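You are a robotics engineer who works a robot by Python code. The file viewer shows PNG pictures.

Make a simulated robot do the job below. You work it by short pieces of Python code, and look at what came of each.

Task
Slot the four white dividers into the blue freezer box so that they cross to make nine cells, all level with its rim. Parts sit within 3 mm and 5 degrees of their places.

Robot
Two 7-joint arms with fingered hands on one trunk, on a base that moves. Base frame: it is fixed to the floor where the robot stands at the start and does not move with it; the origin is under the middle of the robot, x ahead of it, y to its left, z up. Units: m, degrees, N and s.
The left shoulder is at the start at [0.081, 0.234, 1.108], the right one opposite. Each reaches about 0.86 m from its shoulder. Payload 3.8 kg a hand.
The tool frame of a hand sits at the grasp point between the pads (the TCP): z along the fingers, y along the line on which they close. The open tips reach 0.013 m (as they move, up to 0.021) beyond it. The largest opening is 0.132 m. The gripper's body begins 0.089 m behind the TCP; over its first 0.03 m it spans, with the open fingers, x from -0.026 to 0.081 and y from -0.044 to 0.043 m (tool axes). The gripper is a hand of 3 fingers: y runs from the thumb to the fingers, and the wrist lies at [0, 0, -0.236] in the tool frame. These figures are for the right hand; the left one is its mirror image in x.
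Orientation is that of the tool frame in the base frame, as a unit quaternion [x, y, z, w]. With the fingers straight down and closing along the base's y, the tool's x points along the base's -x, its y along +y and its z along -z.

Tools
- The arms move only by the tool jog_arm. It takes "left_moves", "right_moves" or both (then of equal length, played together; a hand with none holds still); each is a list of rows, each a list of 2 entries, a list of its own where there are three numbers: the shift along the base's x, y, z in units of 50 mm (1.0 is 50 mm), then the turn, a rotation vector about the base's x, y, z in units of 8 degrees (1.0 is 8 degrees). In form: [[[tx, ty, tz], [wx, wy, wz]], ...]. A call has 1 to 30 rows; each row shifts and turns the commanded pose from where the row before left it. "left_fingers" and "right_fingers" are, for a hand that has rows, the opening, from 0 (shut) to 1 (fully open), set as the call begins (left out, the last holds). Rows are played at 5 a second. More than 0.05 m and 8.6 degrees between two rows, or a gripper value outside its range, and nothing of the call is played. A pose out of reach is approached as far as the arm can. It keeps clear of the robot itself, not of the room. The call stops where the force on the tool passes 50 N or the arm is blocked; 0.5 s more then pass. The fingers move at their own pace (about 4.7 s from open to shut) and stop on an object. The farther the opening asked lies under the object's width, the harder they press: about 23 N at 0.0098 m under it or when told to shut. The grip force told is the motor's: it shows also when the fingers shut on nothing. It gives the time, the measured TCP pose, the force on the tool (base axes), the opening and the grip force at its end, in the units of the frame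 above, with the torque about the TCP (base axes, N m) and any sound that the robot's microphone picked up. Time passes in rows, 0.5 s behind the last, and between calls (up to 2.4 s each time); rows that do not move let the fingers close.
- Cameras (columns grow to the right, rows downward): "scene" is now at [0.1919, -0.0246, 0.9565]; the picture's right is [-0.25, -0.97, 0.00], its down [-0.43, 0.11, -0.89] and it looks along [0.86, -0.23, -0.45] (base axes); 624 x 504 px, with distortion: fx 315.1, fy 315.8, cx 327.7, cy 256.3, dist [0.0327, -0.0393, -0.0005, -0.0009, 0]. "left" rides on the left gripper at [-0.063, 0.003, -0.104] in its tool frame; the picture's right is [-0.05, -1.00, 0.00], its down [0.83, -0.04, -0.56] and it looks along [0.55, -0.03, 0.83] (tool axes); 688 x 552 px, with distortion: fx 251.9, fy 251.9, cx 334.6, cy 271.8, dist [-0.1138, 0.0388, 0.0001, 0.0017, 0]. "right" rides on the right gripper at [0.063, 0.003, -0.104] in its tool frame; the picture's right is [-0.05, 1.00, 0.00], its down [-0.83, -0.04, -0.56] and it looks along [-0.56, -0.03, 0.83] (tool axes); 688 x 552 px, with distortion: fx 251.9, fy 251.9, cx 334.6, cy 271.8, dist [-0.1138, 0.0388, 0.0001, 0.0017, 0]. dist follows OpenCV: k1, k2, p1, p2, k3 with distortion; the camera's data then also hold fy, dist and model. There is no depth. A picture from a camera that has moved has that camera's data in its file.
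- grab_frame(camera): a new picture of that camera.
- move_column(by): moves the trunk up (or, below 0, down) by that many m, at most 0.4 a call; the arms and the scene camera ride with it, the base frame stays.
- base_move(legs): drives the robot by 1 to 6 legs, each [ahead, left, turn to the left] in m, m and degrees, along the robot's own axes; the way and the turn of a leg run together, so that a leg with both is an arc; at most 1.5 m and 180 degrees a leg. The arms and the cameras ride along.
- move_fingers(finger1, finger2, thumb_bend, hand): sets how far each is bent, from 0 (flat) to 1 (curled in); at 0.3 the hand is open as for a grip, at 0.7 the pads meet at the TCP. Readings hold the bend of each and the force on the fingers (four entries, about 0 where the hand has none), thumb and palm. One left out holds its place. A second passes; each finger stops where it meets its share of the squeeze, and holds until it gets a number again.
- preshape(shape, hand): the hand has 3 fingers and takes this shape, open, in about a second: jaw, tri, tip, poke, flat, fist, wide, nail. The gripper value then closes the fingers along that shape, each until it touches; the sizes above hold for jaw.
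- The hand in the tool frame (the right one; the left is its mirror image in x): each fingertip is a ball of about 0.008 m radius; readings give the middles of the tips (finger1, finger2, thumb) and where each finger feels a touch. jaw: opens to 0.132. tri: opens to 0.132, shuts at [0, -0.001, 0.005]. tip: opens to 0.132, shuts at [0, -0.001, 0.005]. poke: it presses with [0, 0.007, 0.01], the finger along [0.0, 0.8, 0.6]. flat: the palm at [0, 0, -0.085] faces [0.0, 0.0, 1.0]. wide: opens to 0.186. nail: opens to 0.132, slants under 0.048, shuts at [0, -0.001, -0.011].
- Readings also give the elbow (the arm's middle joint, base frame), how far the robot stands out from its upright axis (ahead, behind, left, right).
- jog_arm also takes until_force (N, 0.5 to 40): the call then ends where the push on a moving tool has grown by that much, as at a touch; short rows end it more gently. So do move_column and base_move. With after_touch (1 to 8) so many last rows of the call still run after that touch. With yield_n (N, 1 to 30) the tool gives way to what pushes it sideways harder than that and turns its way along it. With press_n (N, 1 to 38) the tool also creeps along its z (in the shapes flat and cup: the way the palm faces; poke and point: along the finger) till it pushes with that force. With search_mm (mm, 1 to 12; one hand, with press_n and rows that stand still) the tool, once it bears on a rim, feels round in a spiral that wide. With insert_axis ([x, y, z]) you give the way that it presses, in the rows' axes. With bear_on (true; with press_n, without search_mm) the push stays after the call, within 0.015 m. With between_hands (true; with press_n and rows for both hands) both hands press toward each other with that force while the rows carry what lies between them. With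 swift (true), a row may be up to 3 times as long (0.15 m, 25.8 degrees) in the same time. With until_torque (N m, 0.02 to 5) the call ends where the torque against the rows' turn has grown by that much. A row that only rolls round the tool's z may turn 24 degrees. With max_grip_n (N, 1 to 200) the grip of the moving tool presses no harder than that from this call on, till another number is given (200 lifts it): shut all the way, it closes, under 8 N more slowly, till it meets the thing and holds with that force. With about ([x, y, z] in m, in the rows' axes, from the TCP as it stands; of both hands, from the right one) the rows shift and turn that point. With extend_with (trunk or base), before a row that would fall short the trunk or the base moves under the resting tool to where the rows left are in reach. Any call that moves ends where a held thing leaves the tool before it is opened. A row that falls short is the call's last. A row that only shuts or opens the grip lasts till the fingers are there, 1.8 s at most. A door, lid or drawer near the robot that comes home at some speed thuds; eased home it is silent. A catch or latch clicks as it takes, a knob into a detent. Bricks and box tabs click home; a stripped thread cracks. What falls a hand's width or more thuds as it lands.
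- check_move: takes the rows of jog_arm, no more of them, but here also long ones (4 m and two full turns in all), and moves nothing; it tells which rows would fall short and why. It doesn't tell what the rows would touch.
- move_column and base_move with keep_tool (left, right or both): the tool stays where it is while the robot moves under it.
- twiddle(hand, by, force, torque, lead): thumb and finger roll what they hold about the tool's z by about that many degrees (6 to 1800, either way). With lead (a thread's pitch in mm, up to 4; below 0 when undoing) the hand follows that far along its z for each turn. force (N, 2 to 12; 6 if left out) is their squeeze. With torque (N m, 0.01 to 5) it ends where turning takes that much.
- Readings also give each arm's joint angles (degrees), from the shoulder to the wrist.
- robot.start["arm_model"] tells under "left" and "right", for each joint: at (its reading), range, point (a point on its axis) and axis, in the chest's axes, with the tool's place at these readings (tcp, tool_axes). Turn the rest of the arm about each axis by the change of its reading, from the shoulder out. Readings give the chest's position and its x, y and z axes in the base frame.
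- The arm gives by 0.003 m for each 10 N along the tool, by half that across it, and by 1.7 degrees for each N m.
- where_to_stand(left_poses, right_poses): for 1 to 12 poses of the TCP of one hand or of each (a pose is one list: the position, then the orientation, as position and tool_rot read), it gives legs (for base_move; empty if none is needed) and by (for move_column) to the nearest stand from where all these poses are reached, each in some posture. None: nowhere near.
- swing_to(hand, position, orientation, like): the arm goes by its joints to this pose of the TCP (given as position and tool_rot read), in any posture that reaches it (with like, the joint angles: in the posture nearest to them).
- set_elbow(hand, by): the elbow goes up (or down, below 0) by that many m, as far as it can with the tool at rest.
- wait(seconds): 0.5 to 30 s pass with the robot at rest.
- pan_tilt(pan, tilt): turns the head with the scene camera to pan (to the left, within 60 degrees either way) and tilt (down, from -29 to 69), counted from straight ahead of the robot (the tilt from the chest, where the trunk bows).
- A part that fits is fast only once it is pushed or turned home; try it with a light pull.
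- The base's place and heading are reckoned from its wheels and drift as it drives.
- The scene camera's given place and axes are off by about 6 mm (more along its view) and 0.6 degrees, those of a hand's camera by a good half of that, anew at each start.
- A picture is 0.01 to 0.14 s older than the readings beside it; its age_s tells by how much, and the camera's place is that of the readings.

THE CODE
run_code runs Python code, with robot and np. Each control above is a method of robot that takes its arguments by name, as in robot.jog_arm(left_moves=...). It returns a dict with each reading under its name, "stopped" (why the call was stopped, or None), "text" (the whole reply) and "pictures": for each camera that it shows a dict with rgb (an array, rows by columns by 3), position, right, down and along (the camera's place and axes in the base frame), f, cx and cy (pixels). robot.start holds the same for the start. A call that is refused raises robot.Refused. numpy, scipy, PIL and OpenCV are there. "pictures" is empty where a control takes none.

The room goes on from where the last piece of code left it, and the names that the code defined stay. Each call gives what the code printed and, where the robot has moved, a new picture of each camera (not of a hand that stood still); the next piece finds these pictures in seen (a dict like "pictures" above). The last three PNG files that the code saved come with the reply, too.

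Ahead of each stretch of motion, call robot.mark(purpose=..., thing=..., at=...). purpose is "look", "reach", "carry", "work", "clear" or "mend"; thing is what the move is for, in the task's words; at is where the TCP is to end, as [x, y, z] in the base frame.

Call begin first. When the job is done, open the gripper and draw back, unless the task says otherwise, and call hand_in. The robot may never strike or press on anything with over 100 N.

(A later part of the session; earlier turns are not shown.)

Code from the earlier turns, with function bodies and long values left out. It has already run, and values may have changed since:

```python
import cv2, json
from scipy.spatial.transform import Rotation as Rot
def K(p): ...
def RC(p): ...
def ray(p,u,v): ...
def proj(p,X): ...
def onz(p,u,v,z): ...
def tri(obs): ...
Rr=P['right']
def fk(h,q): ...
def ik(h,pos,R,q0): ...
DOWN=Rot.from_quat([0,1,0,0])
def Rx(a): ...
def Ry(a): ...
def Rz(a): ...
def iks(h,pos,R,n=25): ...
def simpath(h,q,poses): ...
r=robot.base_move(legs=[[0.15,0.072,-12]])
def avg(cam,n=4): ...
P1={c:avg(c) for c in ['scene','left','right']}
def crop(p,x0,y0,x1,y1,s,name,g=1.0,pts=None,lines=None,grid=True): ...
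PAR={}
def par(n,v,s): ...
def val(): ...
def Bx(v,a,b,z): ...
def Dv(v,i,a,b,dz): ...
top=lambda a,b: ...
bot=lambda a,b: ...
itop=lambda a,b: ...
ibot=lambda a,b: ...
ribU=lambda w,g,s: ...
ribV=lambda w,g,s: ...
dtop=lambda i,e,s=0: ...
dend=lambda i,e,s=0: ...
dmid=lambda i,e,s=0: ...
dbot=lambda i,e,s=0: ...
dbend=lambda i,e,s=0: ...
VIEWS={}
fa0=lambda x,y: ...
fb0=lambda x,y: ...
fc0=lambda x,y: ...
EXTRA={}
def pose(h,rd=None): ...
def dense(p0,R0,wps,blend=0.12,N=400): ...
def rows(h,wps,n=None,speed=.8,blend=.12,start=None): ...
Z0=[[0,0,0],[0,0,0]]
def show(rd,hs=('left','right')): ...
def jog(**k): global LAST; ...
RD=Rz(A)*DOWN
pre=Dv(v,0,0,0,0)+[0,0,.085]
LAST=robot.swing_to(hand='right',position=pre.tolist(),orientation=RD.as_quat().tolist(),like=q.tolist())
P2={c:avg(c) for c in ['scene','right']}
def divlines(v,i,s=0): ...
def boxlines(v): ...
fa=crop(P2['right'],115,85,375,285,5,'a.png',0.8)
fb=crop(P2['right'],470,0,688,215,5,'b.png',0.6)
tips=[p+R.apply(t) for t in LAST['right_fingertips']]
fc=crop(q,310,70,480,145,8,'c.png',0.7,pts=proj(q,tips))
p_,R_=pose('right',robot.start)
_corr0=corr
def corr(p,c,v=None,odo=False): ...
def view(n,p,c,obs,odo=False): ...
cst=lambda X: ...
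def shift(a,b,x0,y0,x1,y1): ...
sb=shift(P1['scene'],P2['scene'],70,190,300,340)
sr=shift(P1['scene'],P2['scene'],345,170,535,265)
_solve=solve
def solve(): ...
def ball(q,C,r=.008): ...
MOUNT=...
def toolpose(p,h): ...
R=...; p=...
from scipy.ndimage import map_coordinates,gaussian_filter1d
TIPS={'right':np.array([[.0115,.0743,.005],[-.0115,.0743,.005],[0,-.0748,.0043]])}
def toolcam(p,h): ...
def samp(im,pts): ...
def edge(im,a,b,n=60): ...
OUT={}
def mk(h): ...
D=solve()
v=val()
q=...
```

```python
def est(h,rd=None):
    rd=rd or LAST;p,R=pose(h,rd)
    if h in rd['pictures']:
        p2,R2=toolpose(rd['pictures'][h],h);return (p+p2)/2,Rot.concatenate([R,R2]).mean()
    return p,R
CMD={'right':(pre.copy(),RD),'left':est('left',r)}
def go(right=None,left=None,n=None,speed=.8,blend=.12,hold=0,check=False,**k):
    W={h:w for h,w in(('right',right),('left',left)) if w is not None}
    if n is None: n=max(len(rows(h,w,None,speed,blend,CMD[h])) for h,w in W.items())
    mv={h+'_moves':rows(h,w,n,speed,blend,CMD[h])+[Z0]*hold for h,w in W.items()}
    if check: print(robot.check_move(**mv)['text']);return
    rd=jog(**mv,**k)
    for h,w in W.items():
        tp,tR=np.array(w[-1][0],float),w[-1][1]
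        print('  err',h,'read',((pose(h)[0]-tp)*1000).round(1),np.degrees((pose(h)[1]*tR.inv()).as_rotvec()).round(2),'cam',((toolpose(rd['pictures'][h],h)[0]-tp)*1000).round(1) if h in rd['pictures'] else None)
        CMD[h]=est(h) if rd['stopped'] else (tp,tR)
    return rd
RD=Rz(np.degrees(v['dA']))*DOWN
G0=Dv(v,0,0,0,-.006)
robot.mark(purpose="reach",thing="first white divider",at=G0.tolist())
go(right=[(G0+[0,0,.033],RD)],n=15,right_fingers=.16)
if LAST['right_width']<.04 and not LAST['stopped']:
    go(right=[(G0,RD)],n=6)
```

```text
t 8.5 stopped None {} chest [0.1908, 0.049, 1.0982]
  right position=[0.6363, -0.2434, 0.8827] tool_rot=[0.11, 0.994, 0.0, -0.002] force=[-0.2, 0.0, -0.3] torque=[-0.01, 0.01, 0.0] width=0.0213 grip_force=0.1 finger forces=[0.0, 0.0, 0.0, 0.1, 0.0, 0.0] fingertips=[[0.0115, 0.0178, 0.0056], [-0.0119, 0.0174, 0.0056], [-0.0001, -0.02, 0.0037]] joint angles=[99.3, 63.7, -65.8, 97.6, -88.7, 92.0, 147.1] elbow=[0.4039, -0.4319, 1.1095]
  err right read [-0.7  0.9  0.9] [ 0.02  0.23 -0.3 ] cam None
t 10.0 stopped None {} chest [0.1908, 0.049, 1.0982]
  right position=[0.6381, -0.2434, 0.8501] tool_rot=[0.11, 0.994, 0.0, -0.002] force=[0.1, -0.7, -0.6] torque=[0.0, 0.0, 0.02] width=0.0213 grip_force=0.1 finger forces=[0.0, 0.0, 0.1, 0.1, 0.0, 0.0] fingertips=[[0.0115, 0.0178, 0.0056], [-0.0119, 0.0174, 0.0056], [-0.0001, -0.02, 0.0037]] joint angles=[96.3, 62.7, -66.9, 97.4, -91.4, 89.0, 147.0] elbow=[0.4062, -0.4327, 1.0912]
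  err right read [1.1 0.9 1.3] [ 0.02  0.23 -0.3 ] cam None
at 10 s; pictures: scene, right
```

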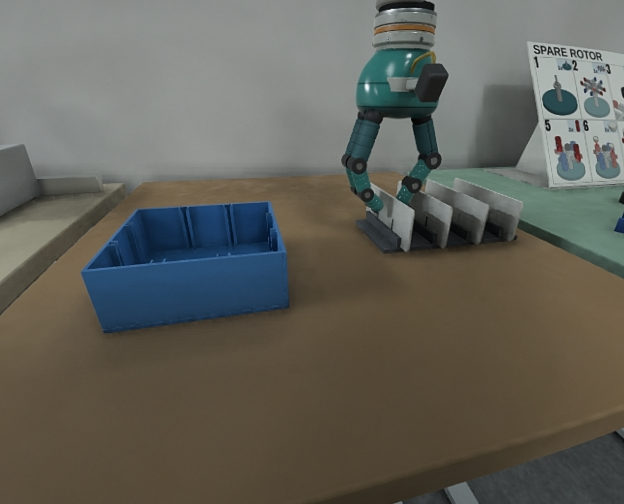

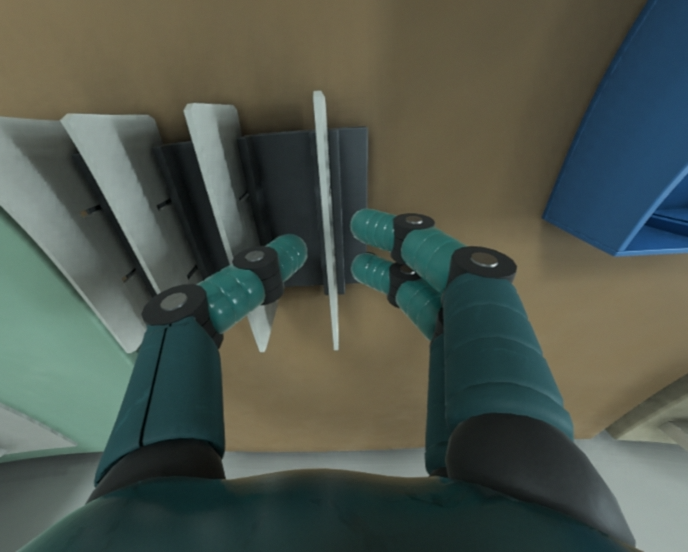

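```python
P3={c:avg(c,3) for c in ['scene','right']};RD3=LAST
print(toolpose(P3['right'],'right')[0]-G0,np.degrees((toolpose(P3['right'],'right')[1]*RD.inv()).as_rotvec()))
q=corr(P3['right'],'right')
fa=crop(q,50,80,380,365,4,'a.png',0.8)
fb=crop(q,530,150,688,270,8,'b.png',0.6)
fc=crop(corr(P3['scene'],'scene'),335,140,460,260,8,'c.png',0.7)
for f in [dend(0,-1),dtop(0,1),dtop(1,1),dtop(1,-1,-1),dend(1,-1,-1),dtop(2,-1,-1),dend(2,-1,-1),dbend(1,-1,1),dbend(2,-1,1)]: print((proj(q,f(v))[0]-[50,80]+.5)*4-.5)
```

```text
[ 0.0008 -0.0007  0.0016] [ 0.1523  0.1791 -0.4019]
[1064.7025   28.8583]
[1144.4114 1073.4416]
[ 846.2525 1081.7724]
[533.8352 111.2981]
[538.5222  81.1088]
[ 37.1462 151.3112]
[ 43.5299 119.5954]
[734.8022  92.4423]
[398.9031 130.5357]
at 10 s; pictures: a.png, b.png, c.png
```

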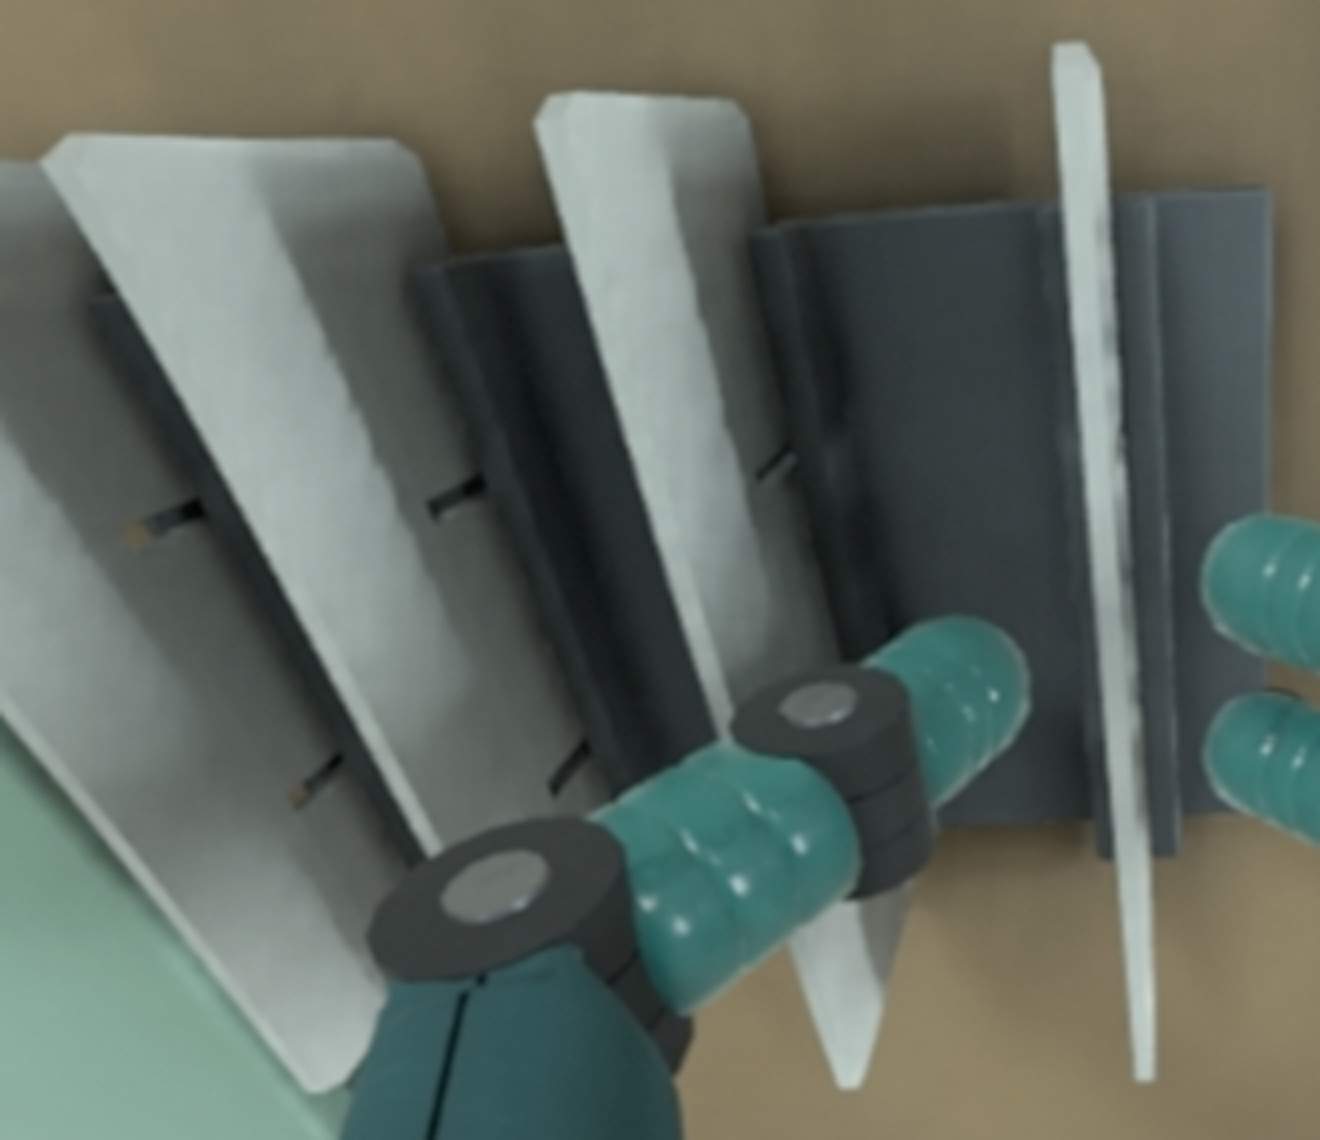

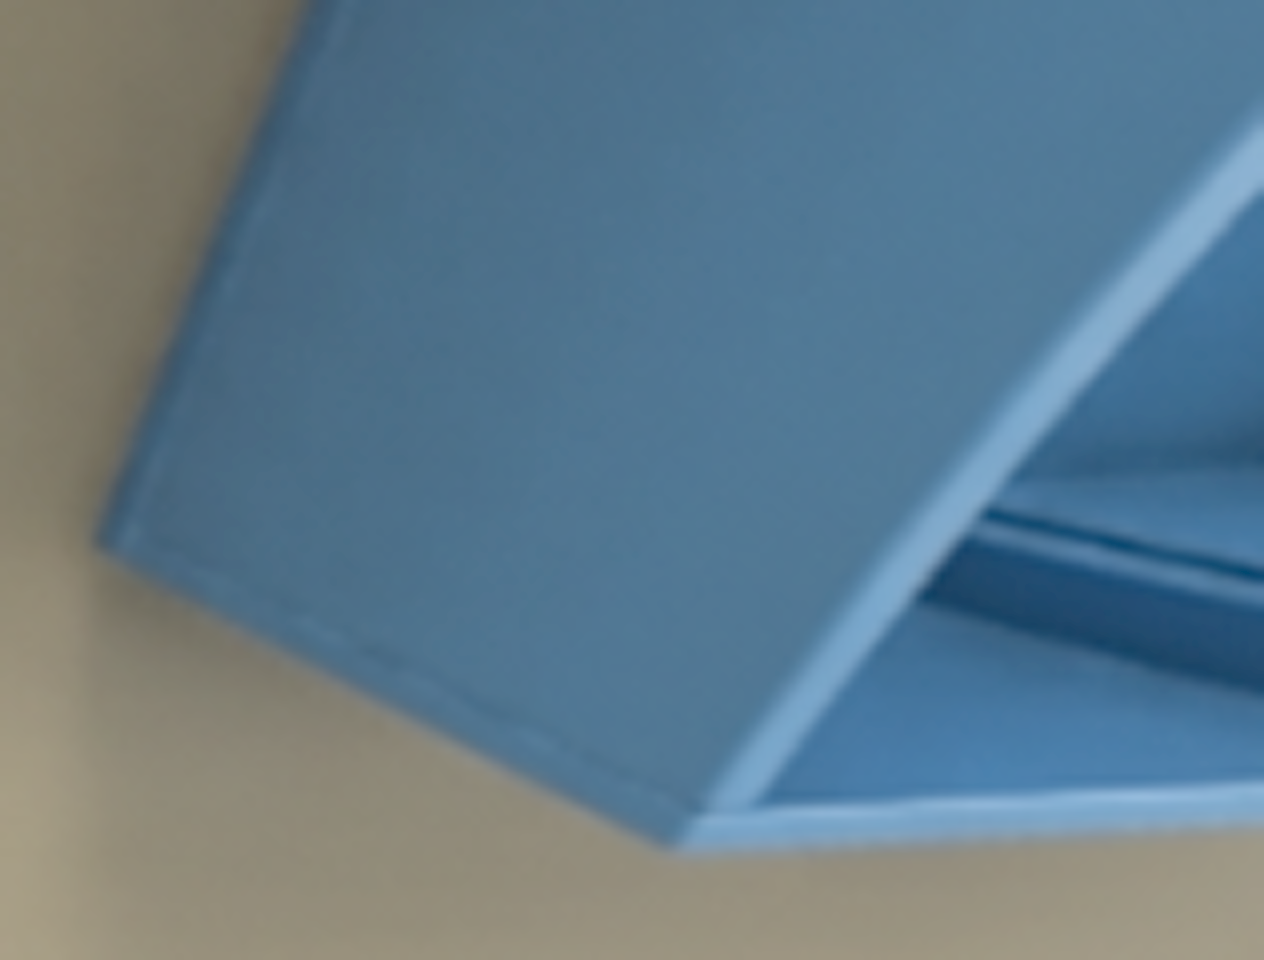

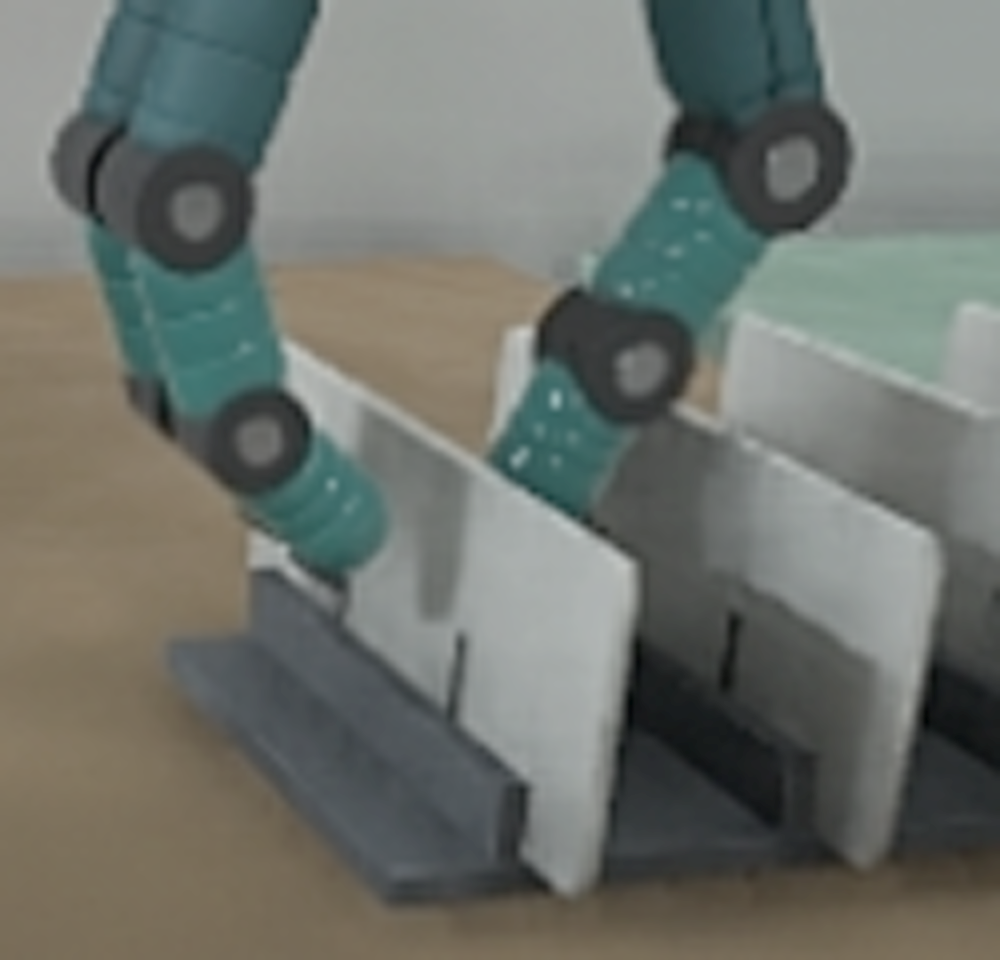

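```python
view('r3',P3['right'],'right',[(dend(0,-1,-1),fa(1052,45),.4),(dend(0,-1,1),fa(1086,42),.5),(dtop(0,1,-1),fa(1134,1081),.4),(dtop(0,1,1),fa(1155,1080),.4),(dtop(1,1,-1),fa(838,1088),.5),(dtop(1,1,1),fa(859,1088),.5),(dtop(3,1,-1),fa(308,1093),.6),
 (dtop(1,-1,-1),fa(533,124),.4),(dend(1,-1,-1),fa(546,96),.5),(dend(1,-1,1),fa(578,92),.8),(dtop(2,-1,-1),fa(41,162),.5),(dend(2,-1,-1),fa(66,135),.6),(dbend(1,-1,1),fa(735,99),.6),(dbend(2,-1,1),fa(394,140),.6),(dbot(2,-1,1),fa(418,156),.6),
 (top(1,-1),fb(668,855),.4),(bot(1,-1),fb(93,546),.4),(itop(1,-1),fb(752,808),.5)])
par('th',.0028,.0001)
D=solve();v=val()
p,R=est('right');print('divider top middle in tool',R.inv().apply(Dv(v,0,0,0,0)-p))
robot.mark(purpose="reach",thing="first white divider",at=G0.tolist())
jog(right_moves=[Z0]*3,right_fingers=0)
print(LAST['text'])
```

```text
scene_t0=5.3  scene_r0=2.5  scene_t1=2.2  scene_r1=3.1  scene_t2=-4.3  scene_r2=-10.4  left_t0=2.0  left_r0=-2.8  left_t1=1.0  left_r1=1.8  left_t2=-0.9  left_r2=-5.7  right_t0=3.2  right_r0=-0.4  right_t1=3.0  right_r1=2.9  right_t2=4.3  right_r2=-2.0  ox=0.0  oy=-0.1  oa=2.5  bx=622.4  by=-27.6  ba=-212.5  zt=852.2  zb=800.6  Wo=67.9  wt=3.0  g=22.0  ra=4.1  rd=4.8  fl=4.5  dx0=637.6  dy0=-244.4  da0=0.9  dl0=0.6  dx1=627.9  dy1=-288.3  da1=-0.0  dl1=11.6  dx2=618.3  dy2=-332.2  da2=-0.1  dl2=14.3  dx3=608.7  dy3=-376.3  da3=-0.8  dl3=-6.5  dA=-218.2  dz=854.6  L=64.7  H=48.2  th=2.8  ch=2.3  rf=7.5  rt=8.2
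{'s1': (0.36, 0.84), 'l1': (0.42, 1.4), 'r1': (0.26, 0.64), 's0': (0.19, 0.44), 'r0': (0.3, 0.66), 'r2': (0.38, 1.61), 's2': (0.41, 1.31), 'r3': (0.87, 4.13), 'tipsright': (0.43, 0.98), 'tipsleft': (0.6, 2.1)}
divider top middle in tool [ 0.0003 -0.0011 -0.0045]
t 11.7 stopped None {} chest [0.1908, 0.049, 1.0982]
  right position=[0.6381, -0.2431, 0.8503] tool_rot=[0.11, 0.994, 0.0, -0.002] force=[-0.6, 1.2, -0.2] torque=[0.0, -0.02, 0.03] width=0.0005 grip_force=23.2 finger forces=[10.6, 11.0, 0.1, 0.0, 20.8, 0.0] fingertips=[[0.0114, 0.0066, 0.0038], [-0.0125, 0.0068, 0.0045], [-0.0001, -0.0071, 0.0027]] joint angles=[96.3, 62.8, -66.9, 97.5, -91.4, 89.0, 147.0] elbow=[0.4062, -0.4327, 1.0912]
t: 11.7
left_position: [0.5284, 0.0233, 1.013]
left_tool_rot: [0.103, 0.995, 0.0, 0.0]
left_force: [0.5, -0.6, 1.8]
left_mean force: [-0.03, -0.05, -0.02]
left_torque: [0.0, 0.01, -0.01]
left_width: 0.132
left_grip_force: 0.0
left_shape: jaw
left_bend: [0.3, 0.3, 0.3]
left_finger forces: [0.0, 0.1, 0.1, 0.1, 0.0, 0.0]
left_fingertips: [[-0.0116, 0.0744, 0.005], [0.011, 0.0745, 0.005], [0.0, -0.0742, 0.0042]]
left_joint angles: [118.0, 49.4, -58.2, 117.5, -71.1, 102.2, 7.9]
left_elbow: [0.5992, 0.303, 1.176]
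right_position: [0.6381, -0.2431, 0.8503]
right_tool_rot: [0.11, 0.994, 0.0, -0.002]
right_force: [-0.6, 1.2, -0.2]
right_mean force: [0.1, 0.32, 0.23]
right_torque: [0.0, -0.02, 0.03]
right_width: 0.0005
right_grip_force: 23.2
right_shape: jaw
right_bend: [0.71, 0.71, 0.71]
right_finger forces: [10.6, 11.0, 0.1, 0.0, 20.8, 0.0]
right_fingertips: [[0.0114, 0.0066, 0.0038], [-0.0125, 0.0068, 0.0045], [-0.0001, -0.0071, 0.0027]]
right_touch: [[0.0112, 0.001, 0.004], [-0.0124, 0.0011, 0.0036], [0.0006, -0.0014, 0.0031]]
right_joint angles: [96.3, 62.8, -66.9, 97.5, -91.4, 89.0, 147.0]
right_elbow: [0.4062, -0.4327, 1.0912]
right joints allow a turn about the tool's z of: [20.0, -310.0]
trunk travel left (down, up): [-0.397, 0.084]
robot x, y, heading: [0.1611, 0.0564, -12.0]
stands out: [0.583, 0.28, 0.398, 0.492]
chest position: [0.1908, 0.049, 1.0982]
chest axes: [[0.8928, -0.1875, -0.4096], [0.2055, 0.9787, 0.0], [0.4009, -0.0842, 0.9123]]
head pan, tilt: [-14.7, 26.7]
at 12 s; pictures: scene, right
```

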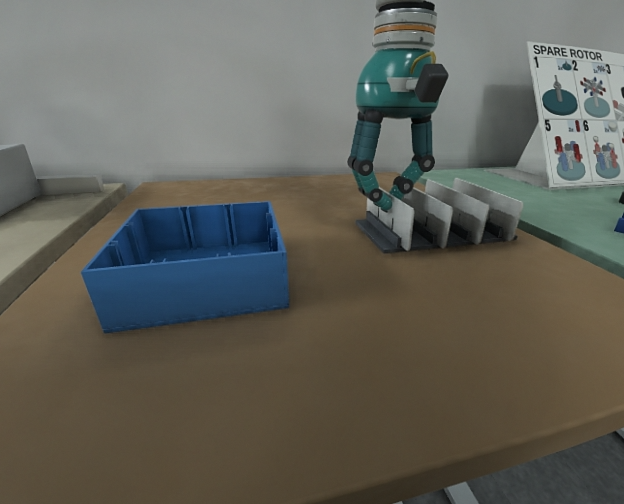

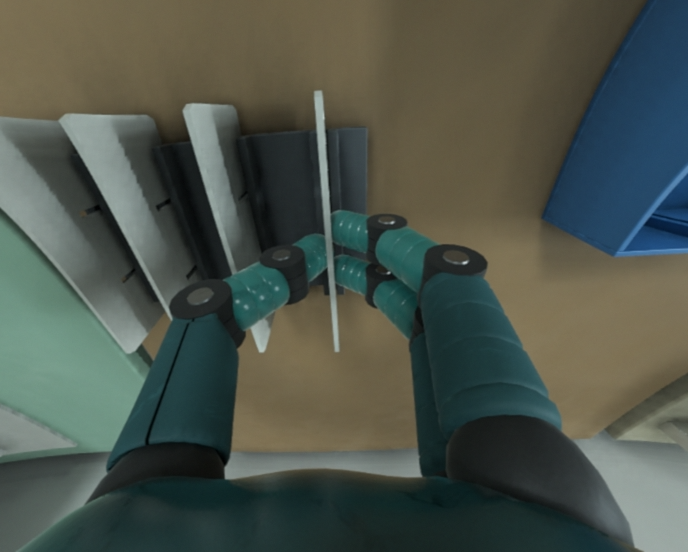

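```python
HA=-12.2;U=Rz(HA).apply([1,0,0]);V=Rz(HA).apply([0,1,0]);Zu=np.array([0,0,1.]);O=np.array([.161,.056,0])
HP=O+U*.48+V*(-.06)+Zu*.99
RHr=Rz(HA)*Rx(90)*DOWN;RHl=Rz(HA)*Rx(-90)*DOWN
robot.mark(purpose="carry",thing="first white divider",at=HP.tolist())
go(right=[(G0+[0,0,.045],RD)],n=6)
go(right=[(HP,RHr)],left=[(HP+V*.095,RHl)],check=True)
```

```text
t 13.3 stopped None {} chest [0.1908, 0.049, 1.0982]
  right position=[0.6372, -0.2443, 0.894] tool_rot=[0.11, 0.994, 0.0, -0.002] force=[0.5, -0.3, 0.8] torque=[0.0, -0.01, 0.01] width=0.0004 grip_force=22.5 finger forces=[10.6, 10.5, 0.0, 0.0, 21.1, 0.0] fingertips=[[0.0114, 0.0066, 0.0038], [-0.0125, 0.0068, 0.0045], [-0.0001, -0.0071, 0.0027]] joint angles=[100.0, 63.8, -64.8, 97.5, -88.0, 93.4, 147.1] elbow=[0.4047, -0.4306, 1.1139]
  err right read [ 0.2 -0.   0.2] [ 0.02  0.23 -0.3 ] cam None
every row is in reach
left fingertips at the last pose, as now bent (base frame): [[0.648, -0.02, 0.917], [0.624, -0.014, 0.917], [0.636, -0.016, 1.066]]
right fingertips at the last pose, as now bent (base frame): [[0.606, -0.098, 0.998], [0.63, -0.102, 0.998], [0.618, -0.101, 0.984]]
at 13 s; pictures: scene, right
```

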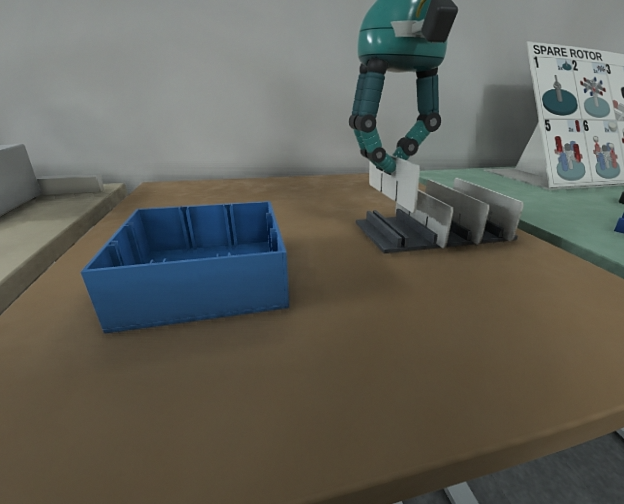

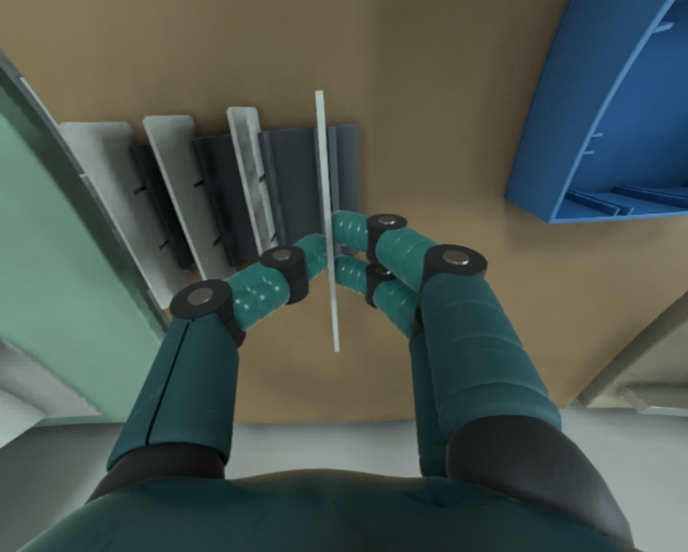

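```python
P4={c:avg(c,3) for c in ['scene','right']};RD4=LAST
robot.mark(purpose="carry",thing="first white divider",at=HP.tolist())
go(right=[(HP,RHr)],left=[(HP+V*.08-Zu*.002,RHl)],n=16,left_fingers=.18)
print(LAST['stands out'])
```

```text
t 17.0 stopped None {'heard': 'thud'} chest [0.191, 0.0495, 1.0983]
  left position=[0.6338, -0.0259, 0.988] tool_rot=[-0.074, -0.702, 0.704, 0.077] force=[-0.1, 0.4, 0.5] torque=[-0.02, 0.03, 0.03] width=0.0247 grip_force=0.1 finger forces=[0.0, 0.0, 0.0, 0.0, 0.1, 0.0] fingertips=[[-0.0122, 0.0207, 0.0052], [0.0117, 0.0197, 0.005], [-0.0003, -0.0211, 0.004]] joint angles=[53.3, 46.1, -20.0, 104.4, -52.2, 52.3, -63.4] elbow=[0.4951, 0.4189, 0.9022]
  right position=[0.6189, -0.1047, 0.9908] tool_rot=[0.074, 0.703, 0.703, 0.077] force=[-0.3, 0.1, 0.9] torque=[-0.01, 0.0, -0.03] width=0.0002 grip_force=2.9 finger forces=[0.1, 0.0, 0.1, 0.0, 0.0, 0.0] fingertips=[[0.0122, 0.001, 0.0034], [-0.0122, 0.0019, 0.0032], [0.0002, -0.0023, 0.0004]] joint angles=[53.8, 59.4, -26.6, 104.5, -34.0, 48.7, 103.6] elbow=[0.2983, -0.4593, 0.9468]
  err right read [ 1.4 -0.6  0.8] [-0.03 -0.24 -0.06] cam None
  err left read [-0.6 -0.   0. ] [-0.14  0.26 -0.06] cam None
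[0.571, 0.28, 0.505, 0.554]
at 17 s; pictures: scene, right, left
```

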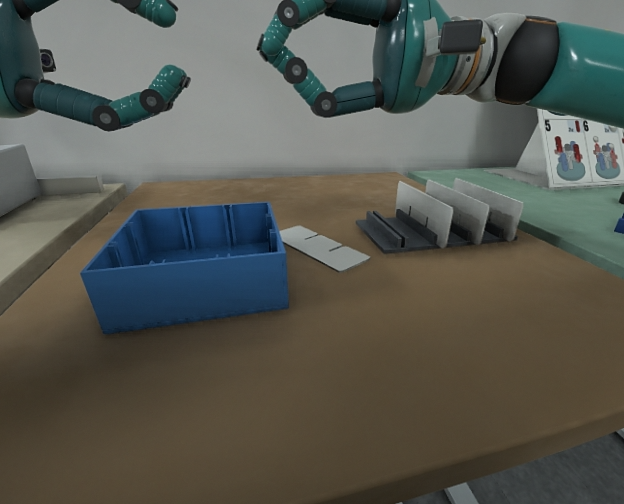

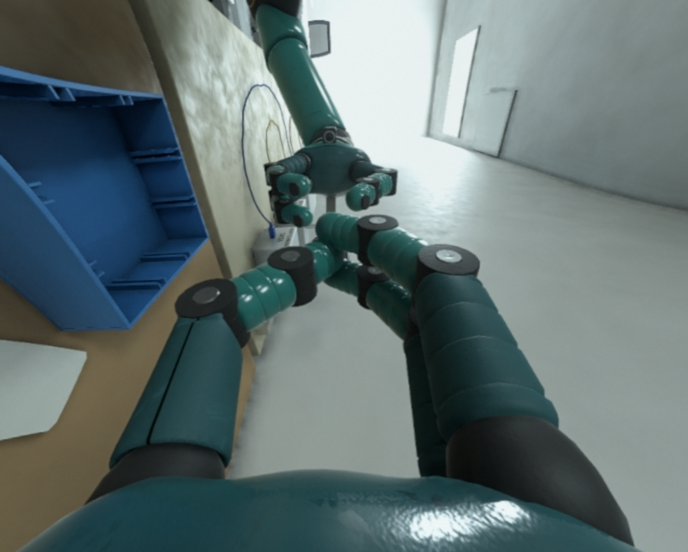

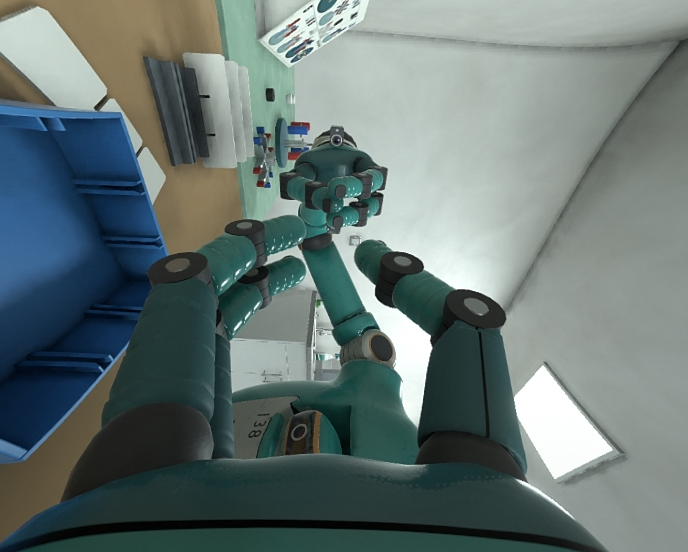

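```python
print(LAST['text']);RD5=LAST
P5={c:avg(c,3) for c in ['scene','right','left']}
crop(P4['right'],230,80,430,360,4,'a.png',.8)
crop(P4['scene'],335,110,460,260,7,'b.png',.7)
fc=crop(P5['scene'],255,195,425,315,8,'c.png',.8)
print(shift(P2['scene'],P5['scene'],70,230,270,340),shift(P2['scene'],P5['scene'],440,175,535,265),shift(P2['scene'],P5['scene'],0,160,120,260))
```

```text
t: 17.0
left_position: [0.6338, -0.0259, 0.988]
left_tool_rot: [-0.074, -0.702, 0.704, 0.077]
left_force: [-0.1, 0.4, 0.5]
left_torque: [-0.02, 0.03, 0.03]
left_width: 0.0247
left_grip_force: 0.1
left_shape: jaw
left_bend: [0.63, 0.63, 0.62]
left_finger forces: [0.0, 0.0, 0.0, 0.0, 0.1, 0.0]
left_fingertips: [[-0.0122, 0.0207, 0.0052], [0.0117, 0.0197, 0.005], [-0.0003, -0.0211, 0.004]]
left_joint angles: [53.3, 46.1, -20.0, 104.4, -52.2, 52.3, -63.4]
left_elbow: [0.4951, 0.4189, 0.9022]
right_position: [0.6189, -0.1047, 0.9908]
right_tool_rot: [0.074, 0.703, 0.703, 0.077]
right_force: [-0.3, 0.1, 0.9]
right_torque: [-0.01, 0.0, -0.03]
right_width: 0.0002
right_grip_force: 2.9
right_shape: jaw
right_bend: [0.73, 0.73, 0.74]
right_finger forces: [0.1, 0.0, 0.1, 0.0, 0.0, 0.0]
right_fingertips: [[0.0122, 0.001, 0.0034], [-0.0122, 0.0019, 0.0032], [0.0002, -0.0023, 0.0004]]
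right_joint angles: [53.8, 59.4, -26.6, 104.5, -34.0, 48.7, 103.6]
right_elbow: [0.2983, -0.4593, 0.9468]
left joints allow a turn about the tool's z of: [120.0, -320.0]
right joints allow a turn about the tool's z of: [140.0, -300.0]
trunk travel left (down, up): [-0.397, 0.084]
robot x, y, heading: [0.1611, 0.0564, -12.0]
stands out: [0.571, 0.28, 0.505, 0.554]
chest position: [0.191, 0.0495, 1.0983]
chest axes: [[0.8932, -0.1876, -0.4088], [0.2055, 0.9786, 0.0], [0.4, -0.084, 0.9126]]
head pan, tilt: [-14.7, 26.7]
heard: thud
[-0.719   0.6258] [0.7412 0.0962] [-0.5001  0.6672]
at 17 s; pictures: a.png, b.png, c.png
```

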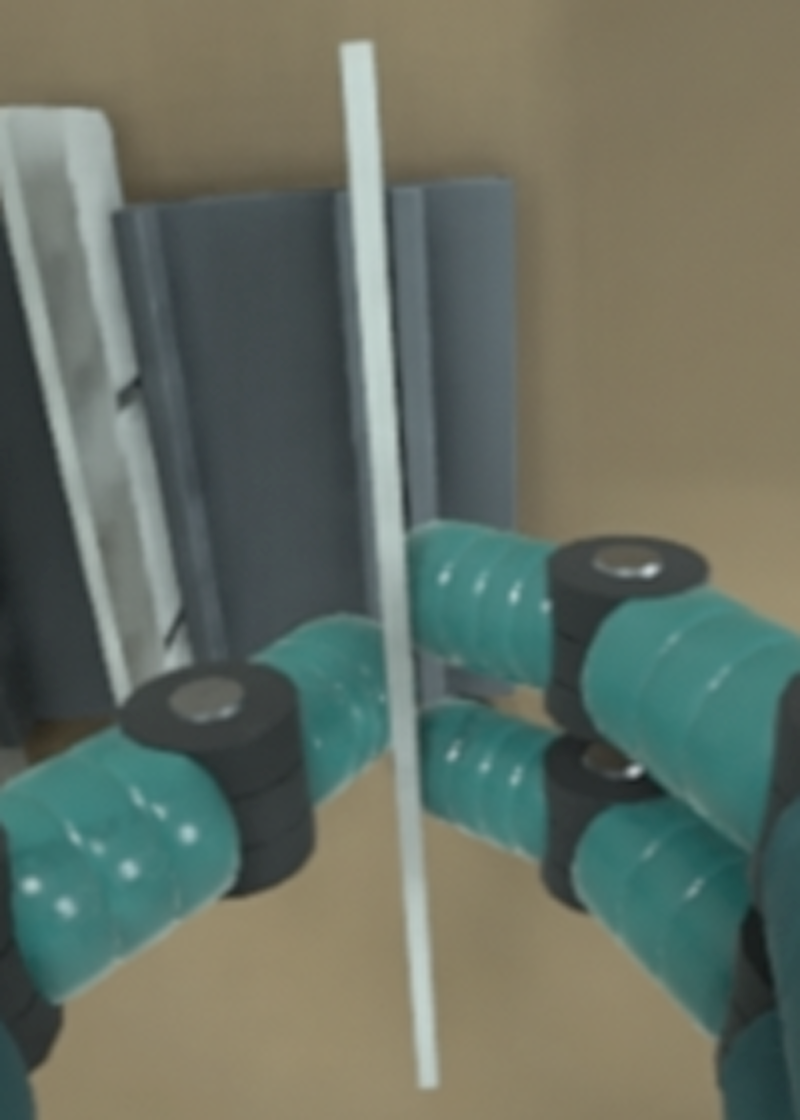

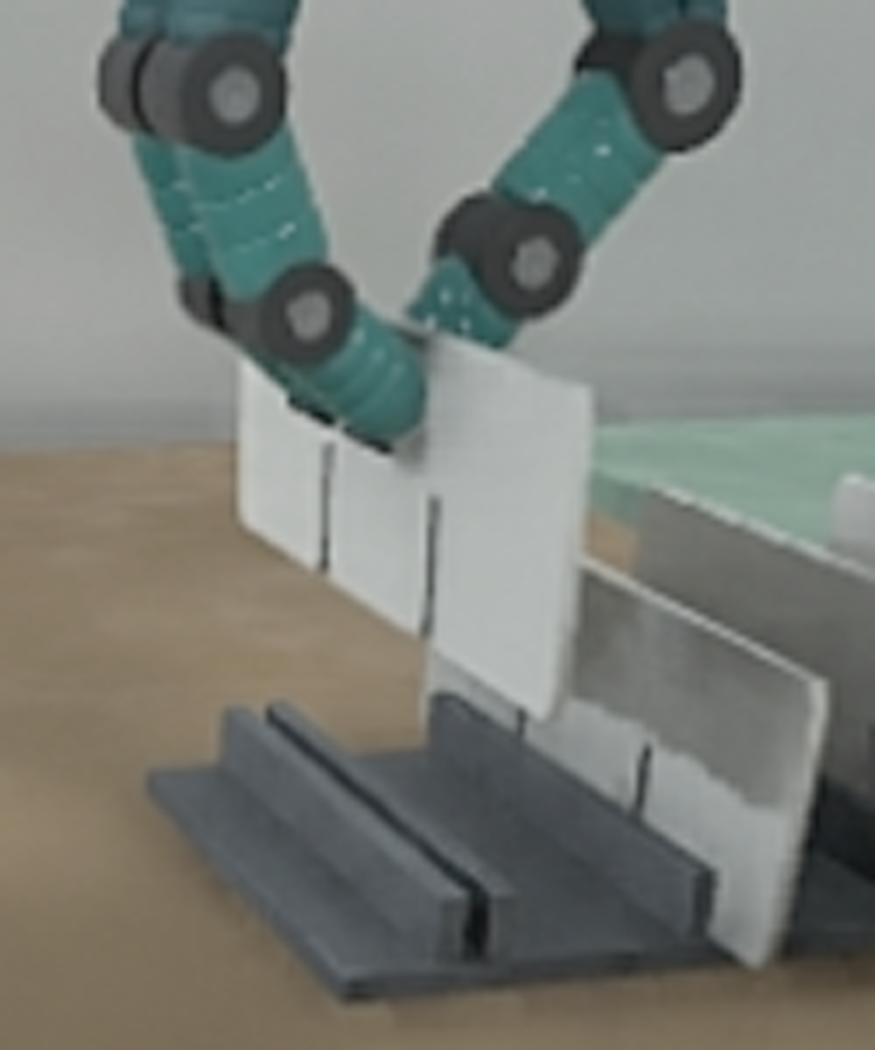

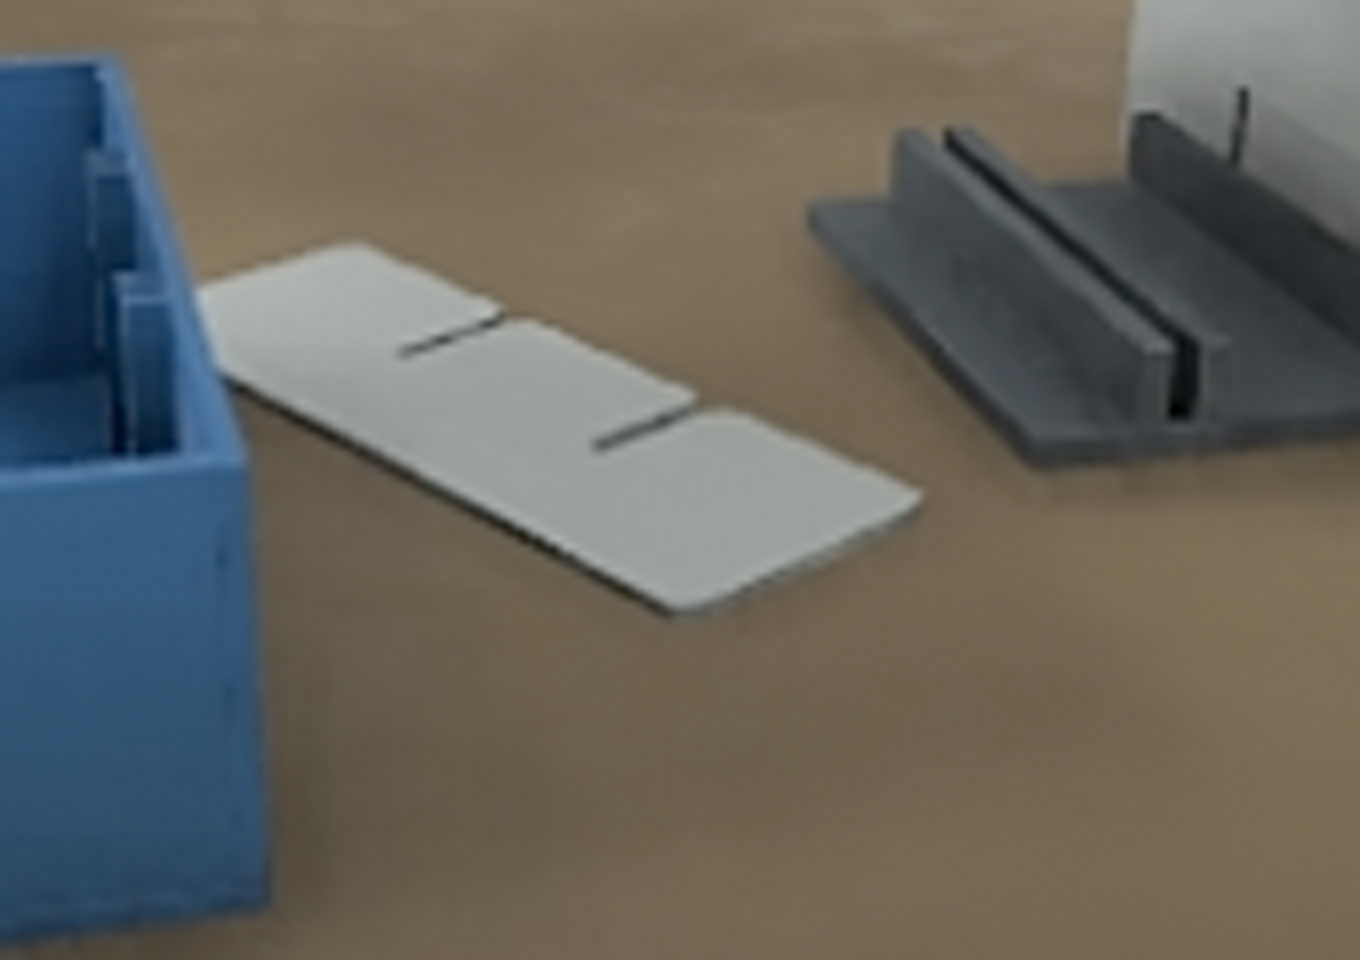

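```python
fa=crop(P5['left'],0,0,200,215,5,'a.png',.8)
fb=crop(P5['right'],0,60,230,450,3,'b.png',.7)
q=corr(P5['scene'],'scene');B0=Bx(v,0,0,0)
def bf(X): d=np.array(X)-B0;return np.array([d@U,d@V,d[2]])
for n,xy in [('near plain',(678,606)),('near notch',(927,494)),('far notch',(352,238)),('notch1 end',(592,446)),('notch2 end',(397,353)),('notch1 mouth',(712,398)),('notch2 mouth',(517,311))]:
    X=onz(q,*fc(*xy),.8034);print(n,X,bf(X))
for n,xy in [('rack near',(1035,445)),('rack far',(806,203))]:
    X=onz(q,*fc(*xy),.8065);print(n,X,bf(X))
print(bf(Dv(v,0,0,0,0)),bf(Dv(v,1,0,0,0)))
crop(P5['scene'],20,0,420,140,3,'c.png',.7)
```

```text
near plain [ 0.5758 -0.1459  0.8034] [-0.0206 -0.1255  0.8034]
near notch [ 0.5888 -0.1917  0.8034] [ 0.0019 -0.1675  0.8034]
far notch [ 0.7131 -0.1569  0.8034] [ 0.116  -0.1072  0.8034]
notch1 end [ 0.622  -0.157   0.8034] [ 0.027  -0.1265  0.8034]
notch2 end [ 0.6644 -0.1448  0.8034] [ 0.0658 -0.1057  0.8034]
notch1 mouth [ 0.6292 -0.1805  0.8034] [ 0.039  -0.148   0.8034]
notch2 mouth [ 0.6718 -0.1686  0.8034] [ 0.0781 -0.1273  0.8034]
rack near [ 0.5901 -0.2102  0.8065] [ 0.0071 -0.1853  0.8065]
rack far [ 0.6882 -0.2319  0.8065] [ 0.1074 -0.1857  0.8065]
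[ 0.0607 -0.2087  0.8546] [ 0.0605 -0.2536  0.8546]
at 17 s; pictures: a.png, b.png, c.png
```

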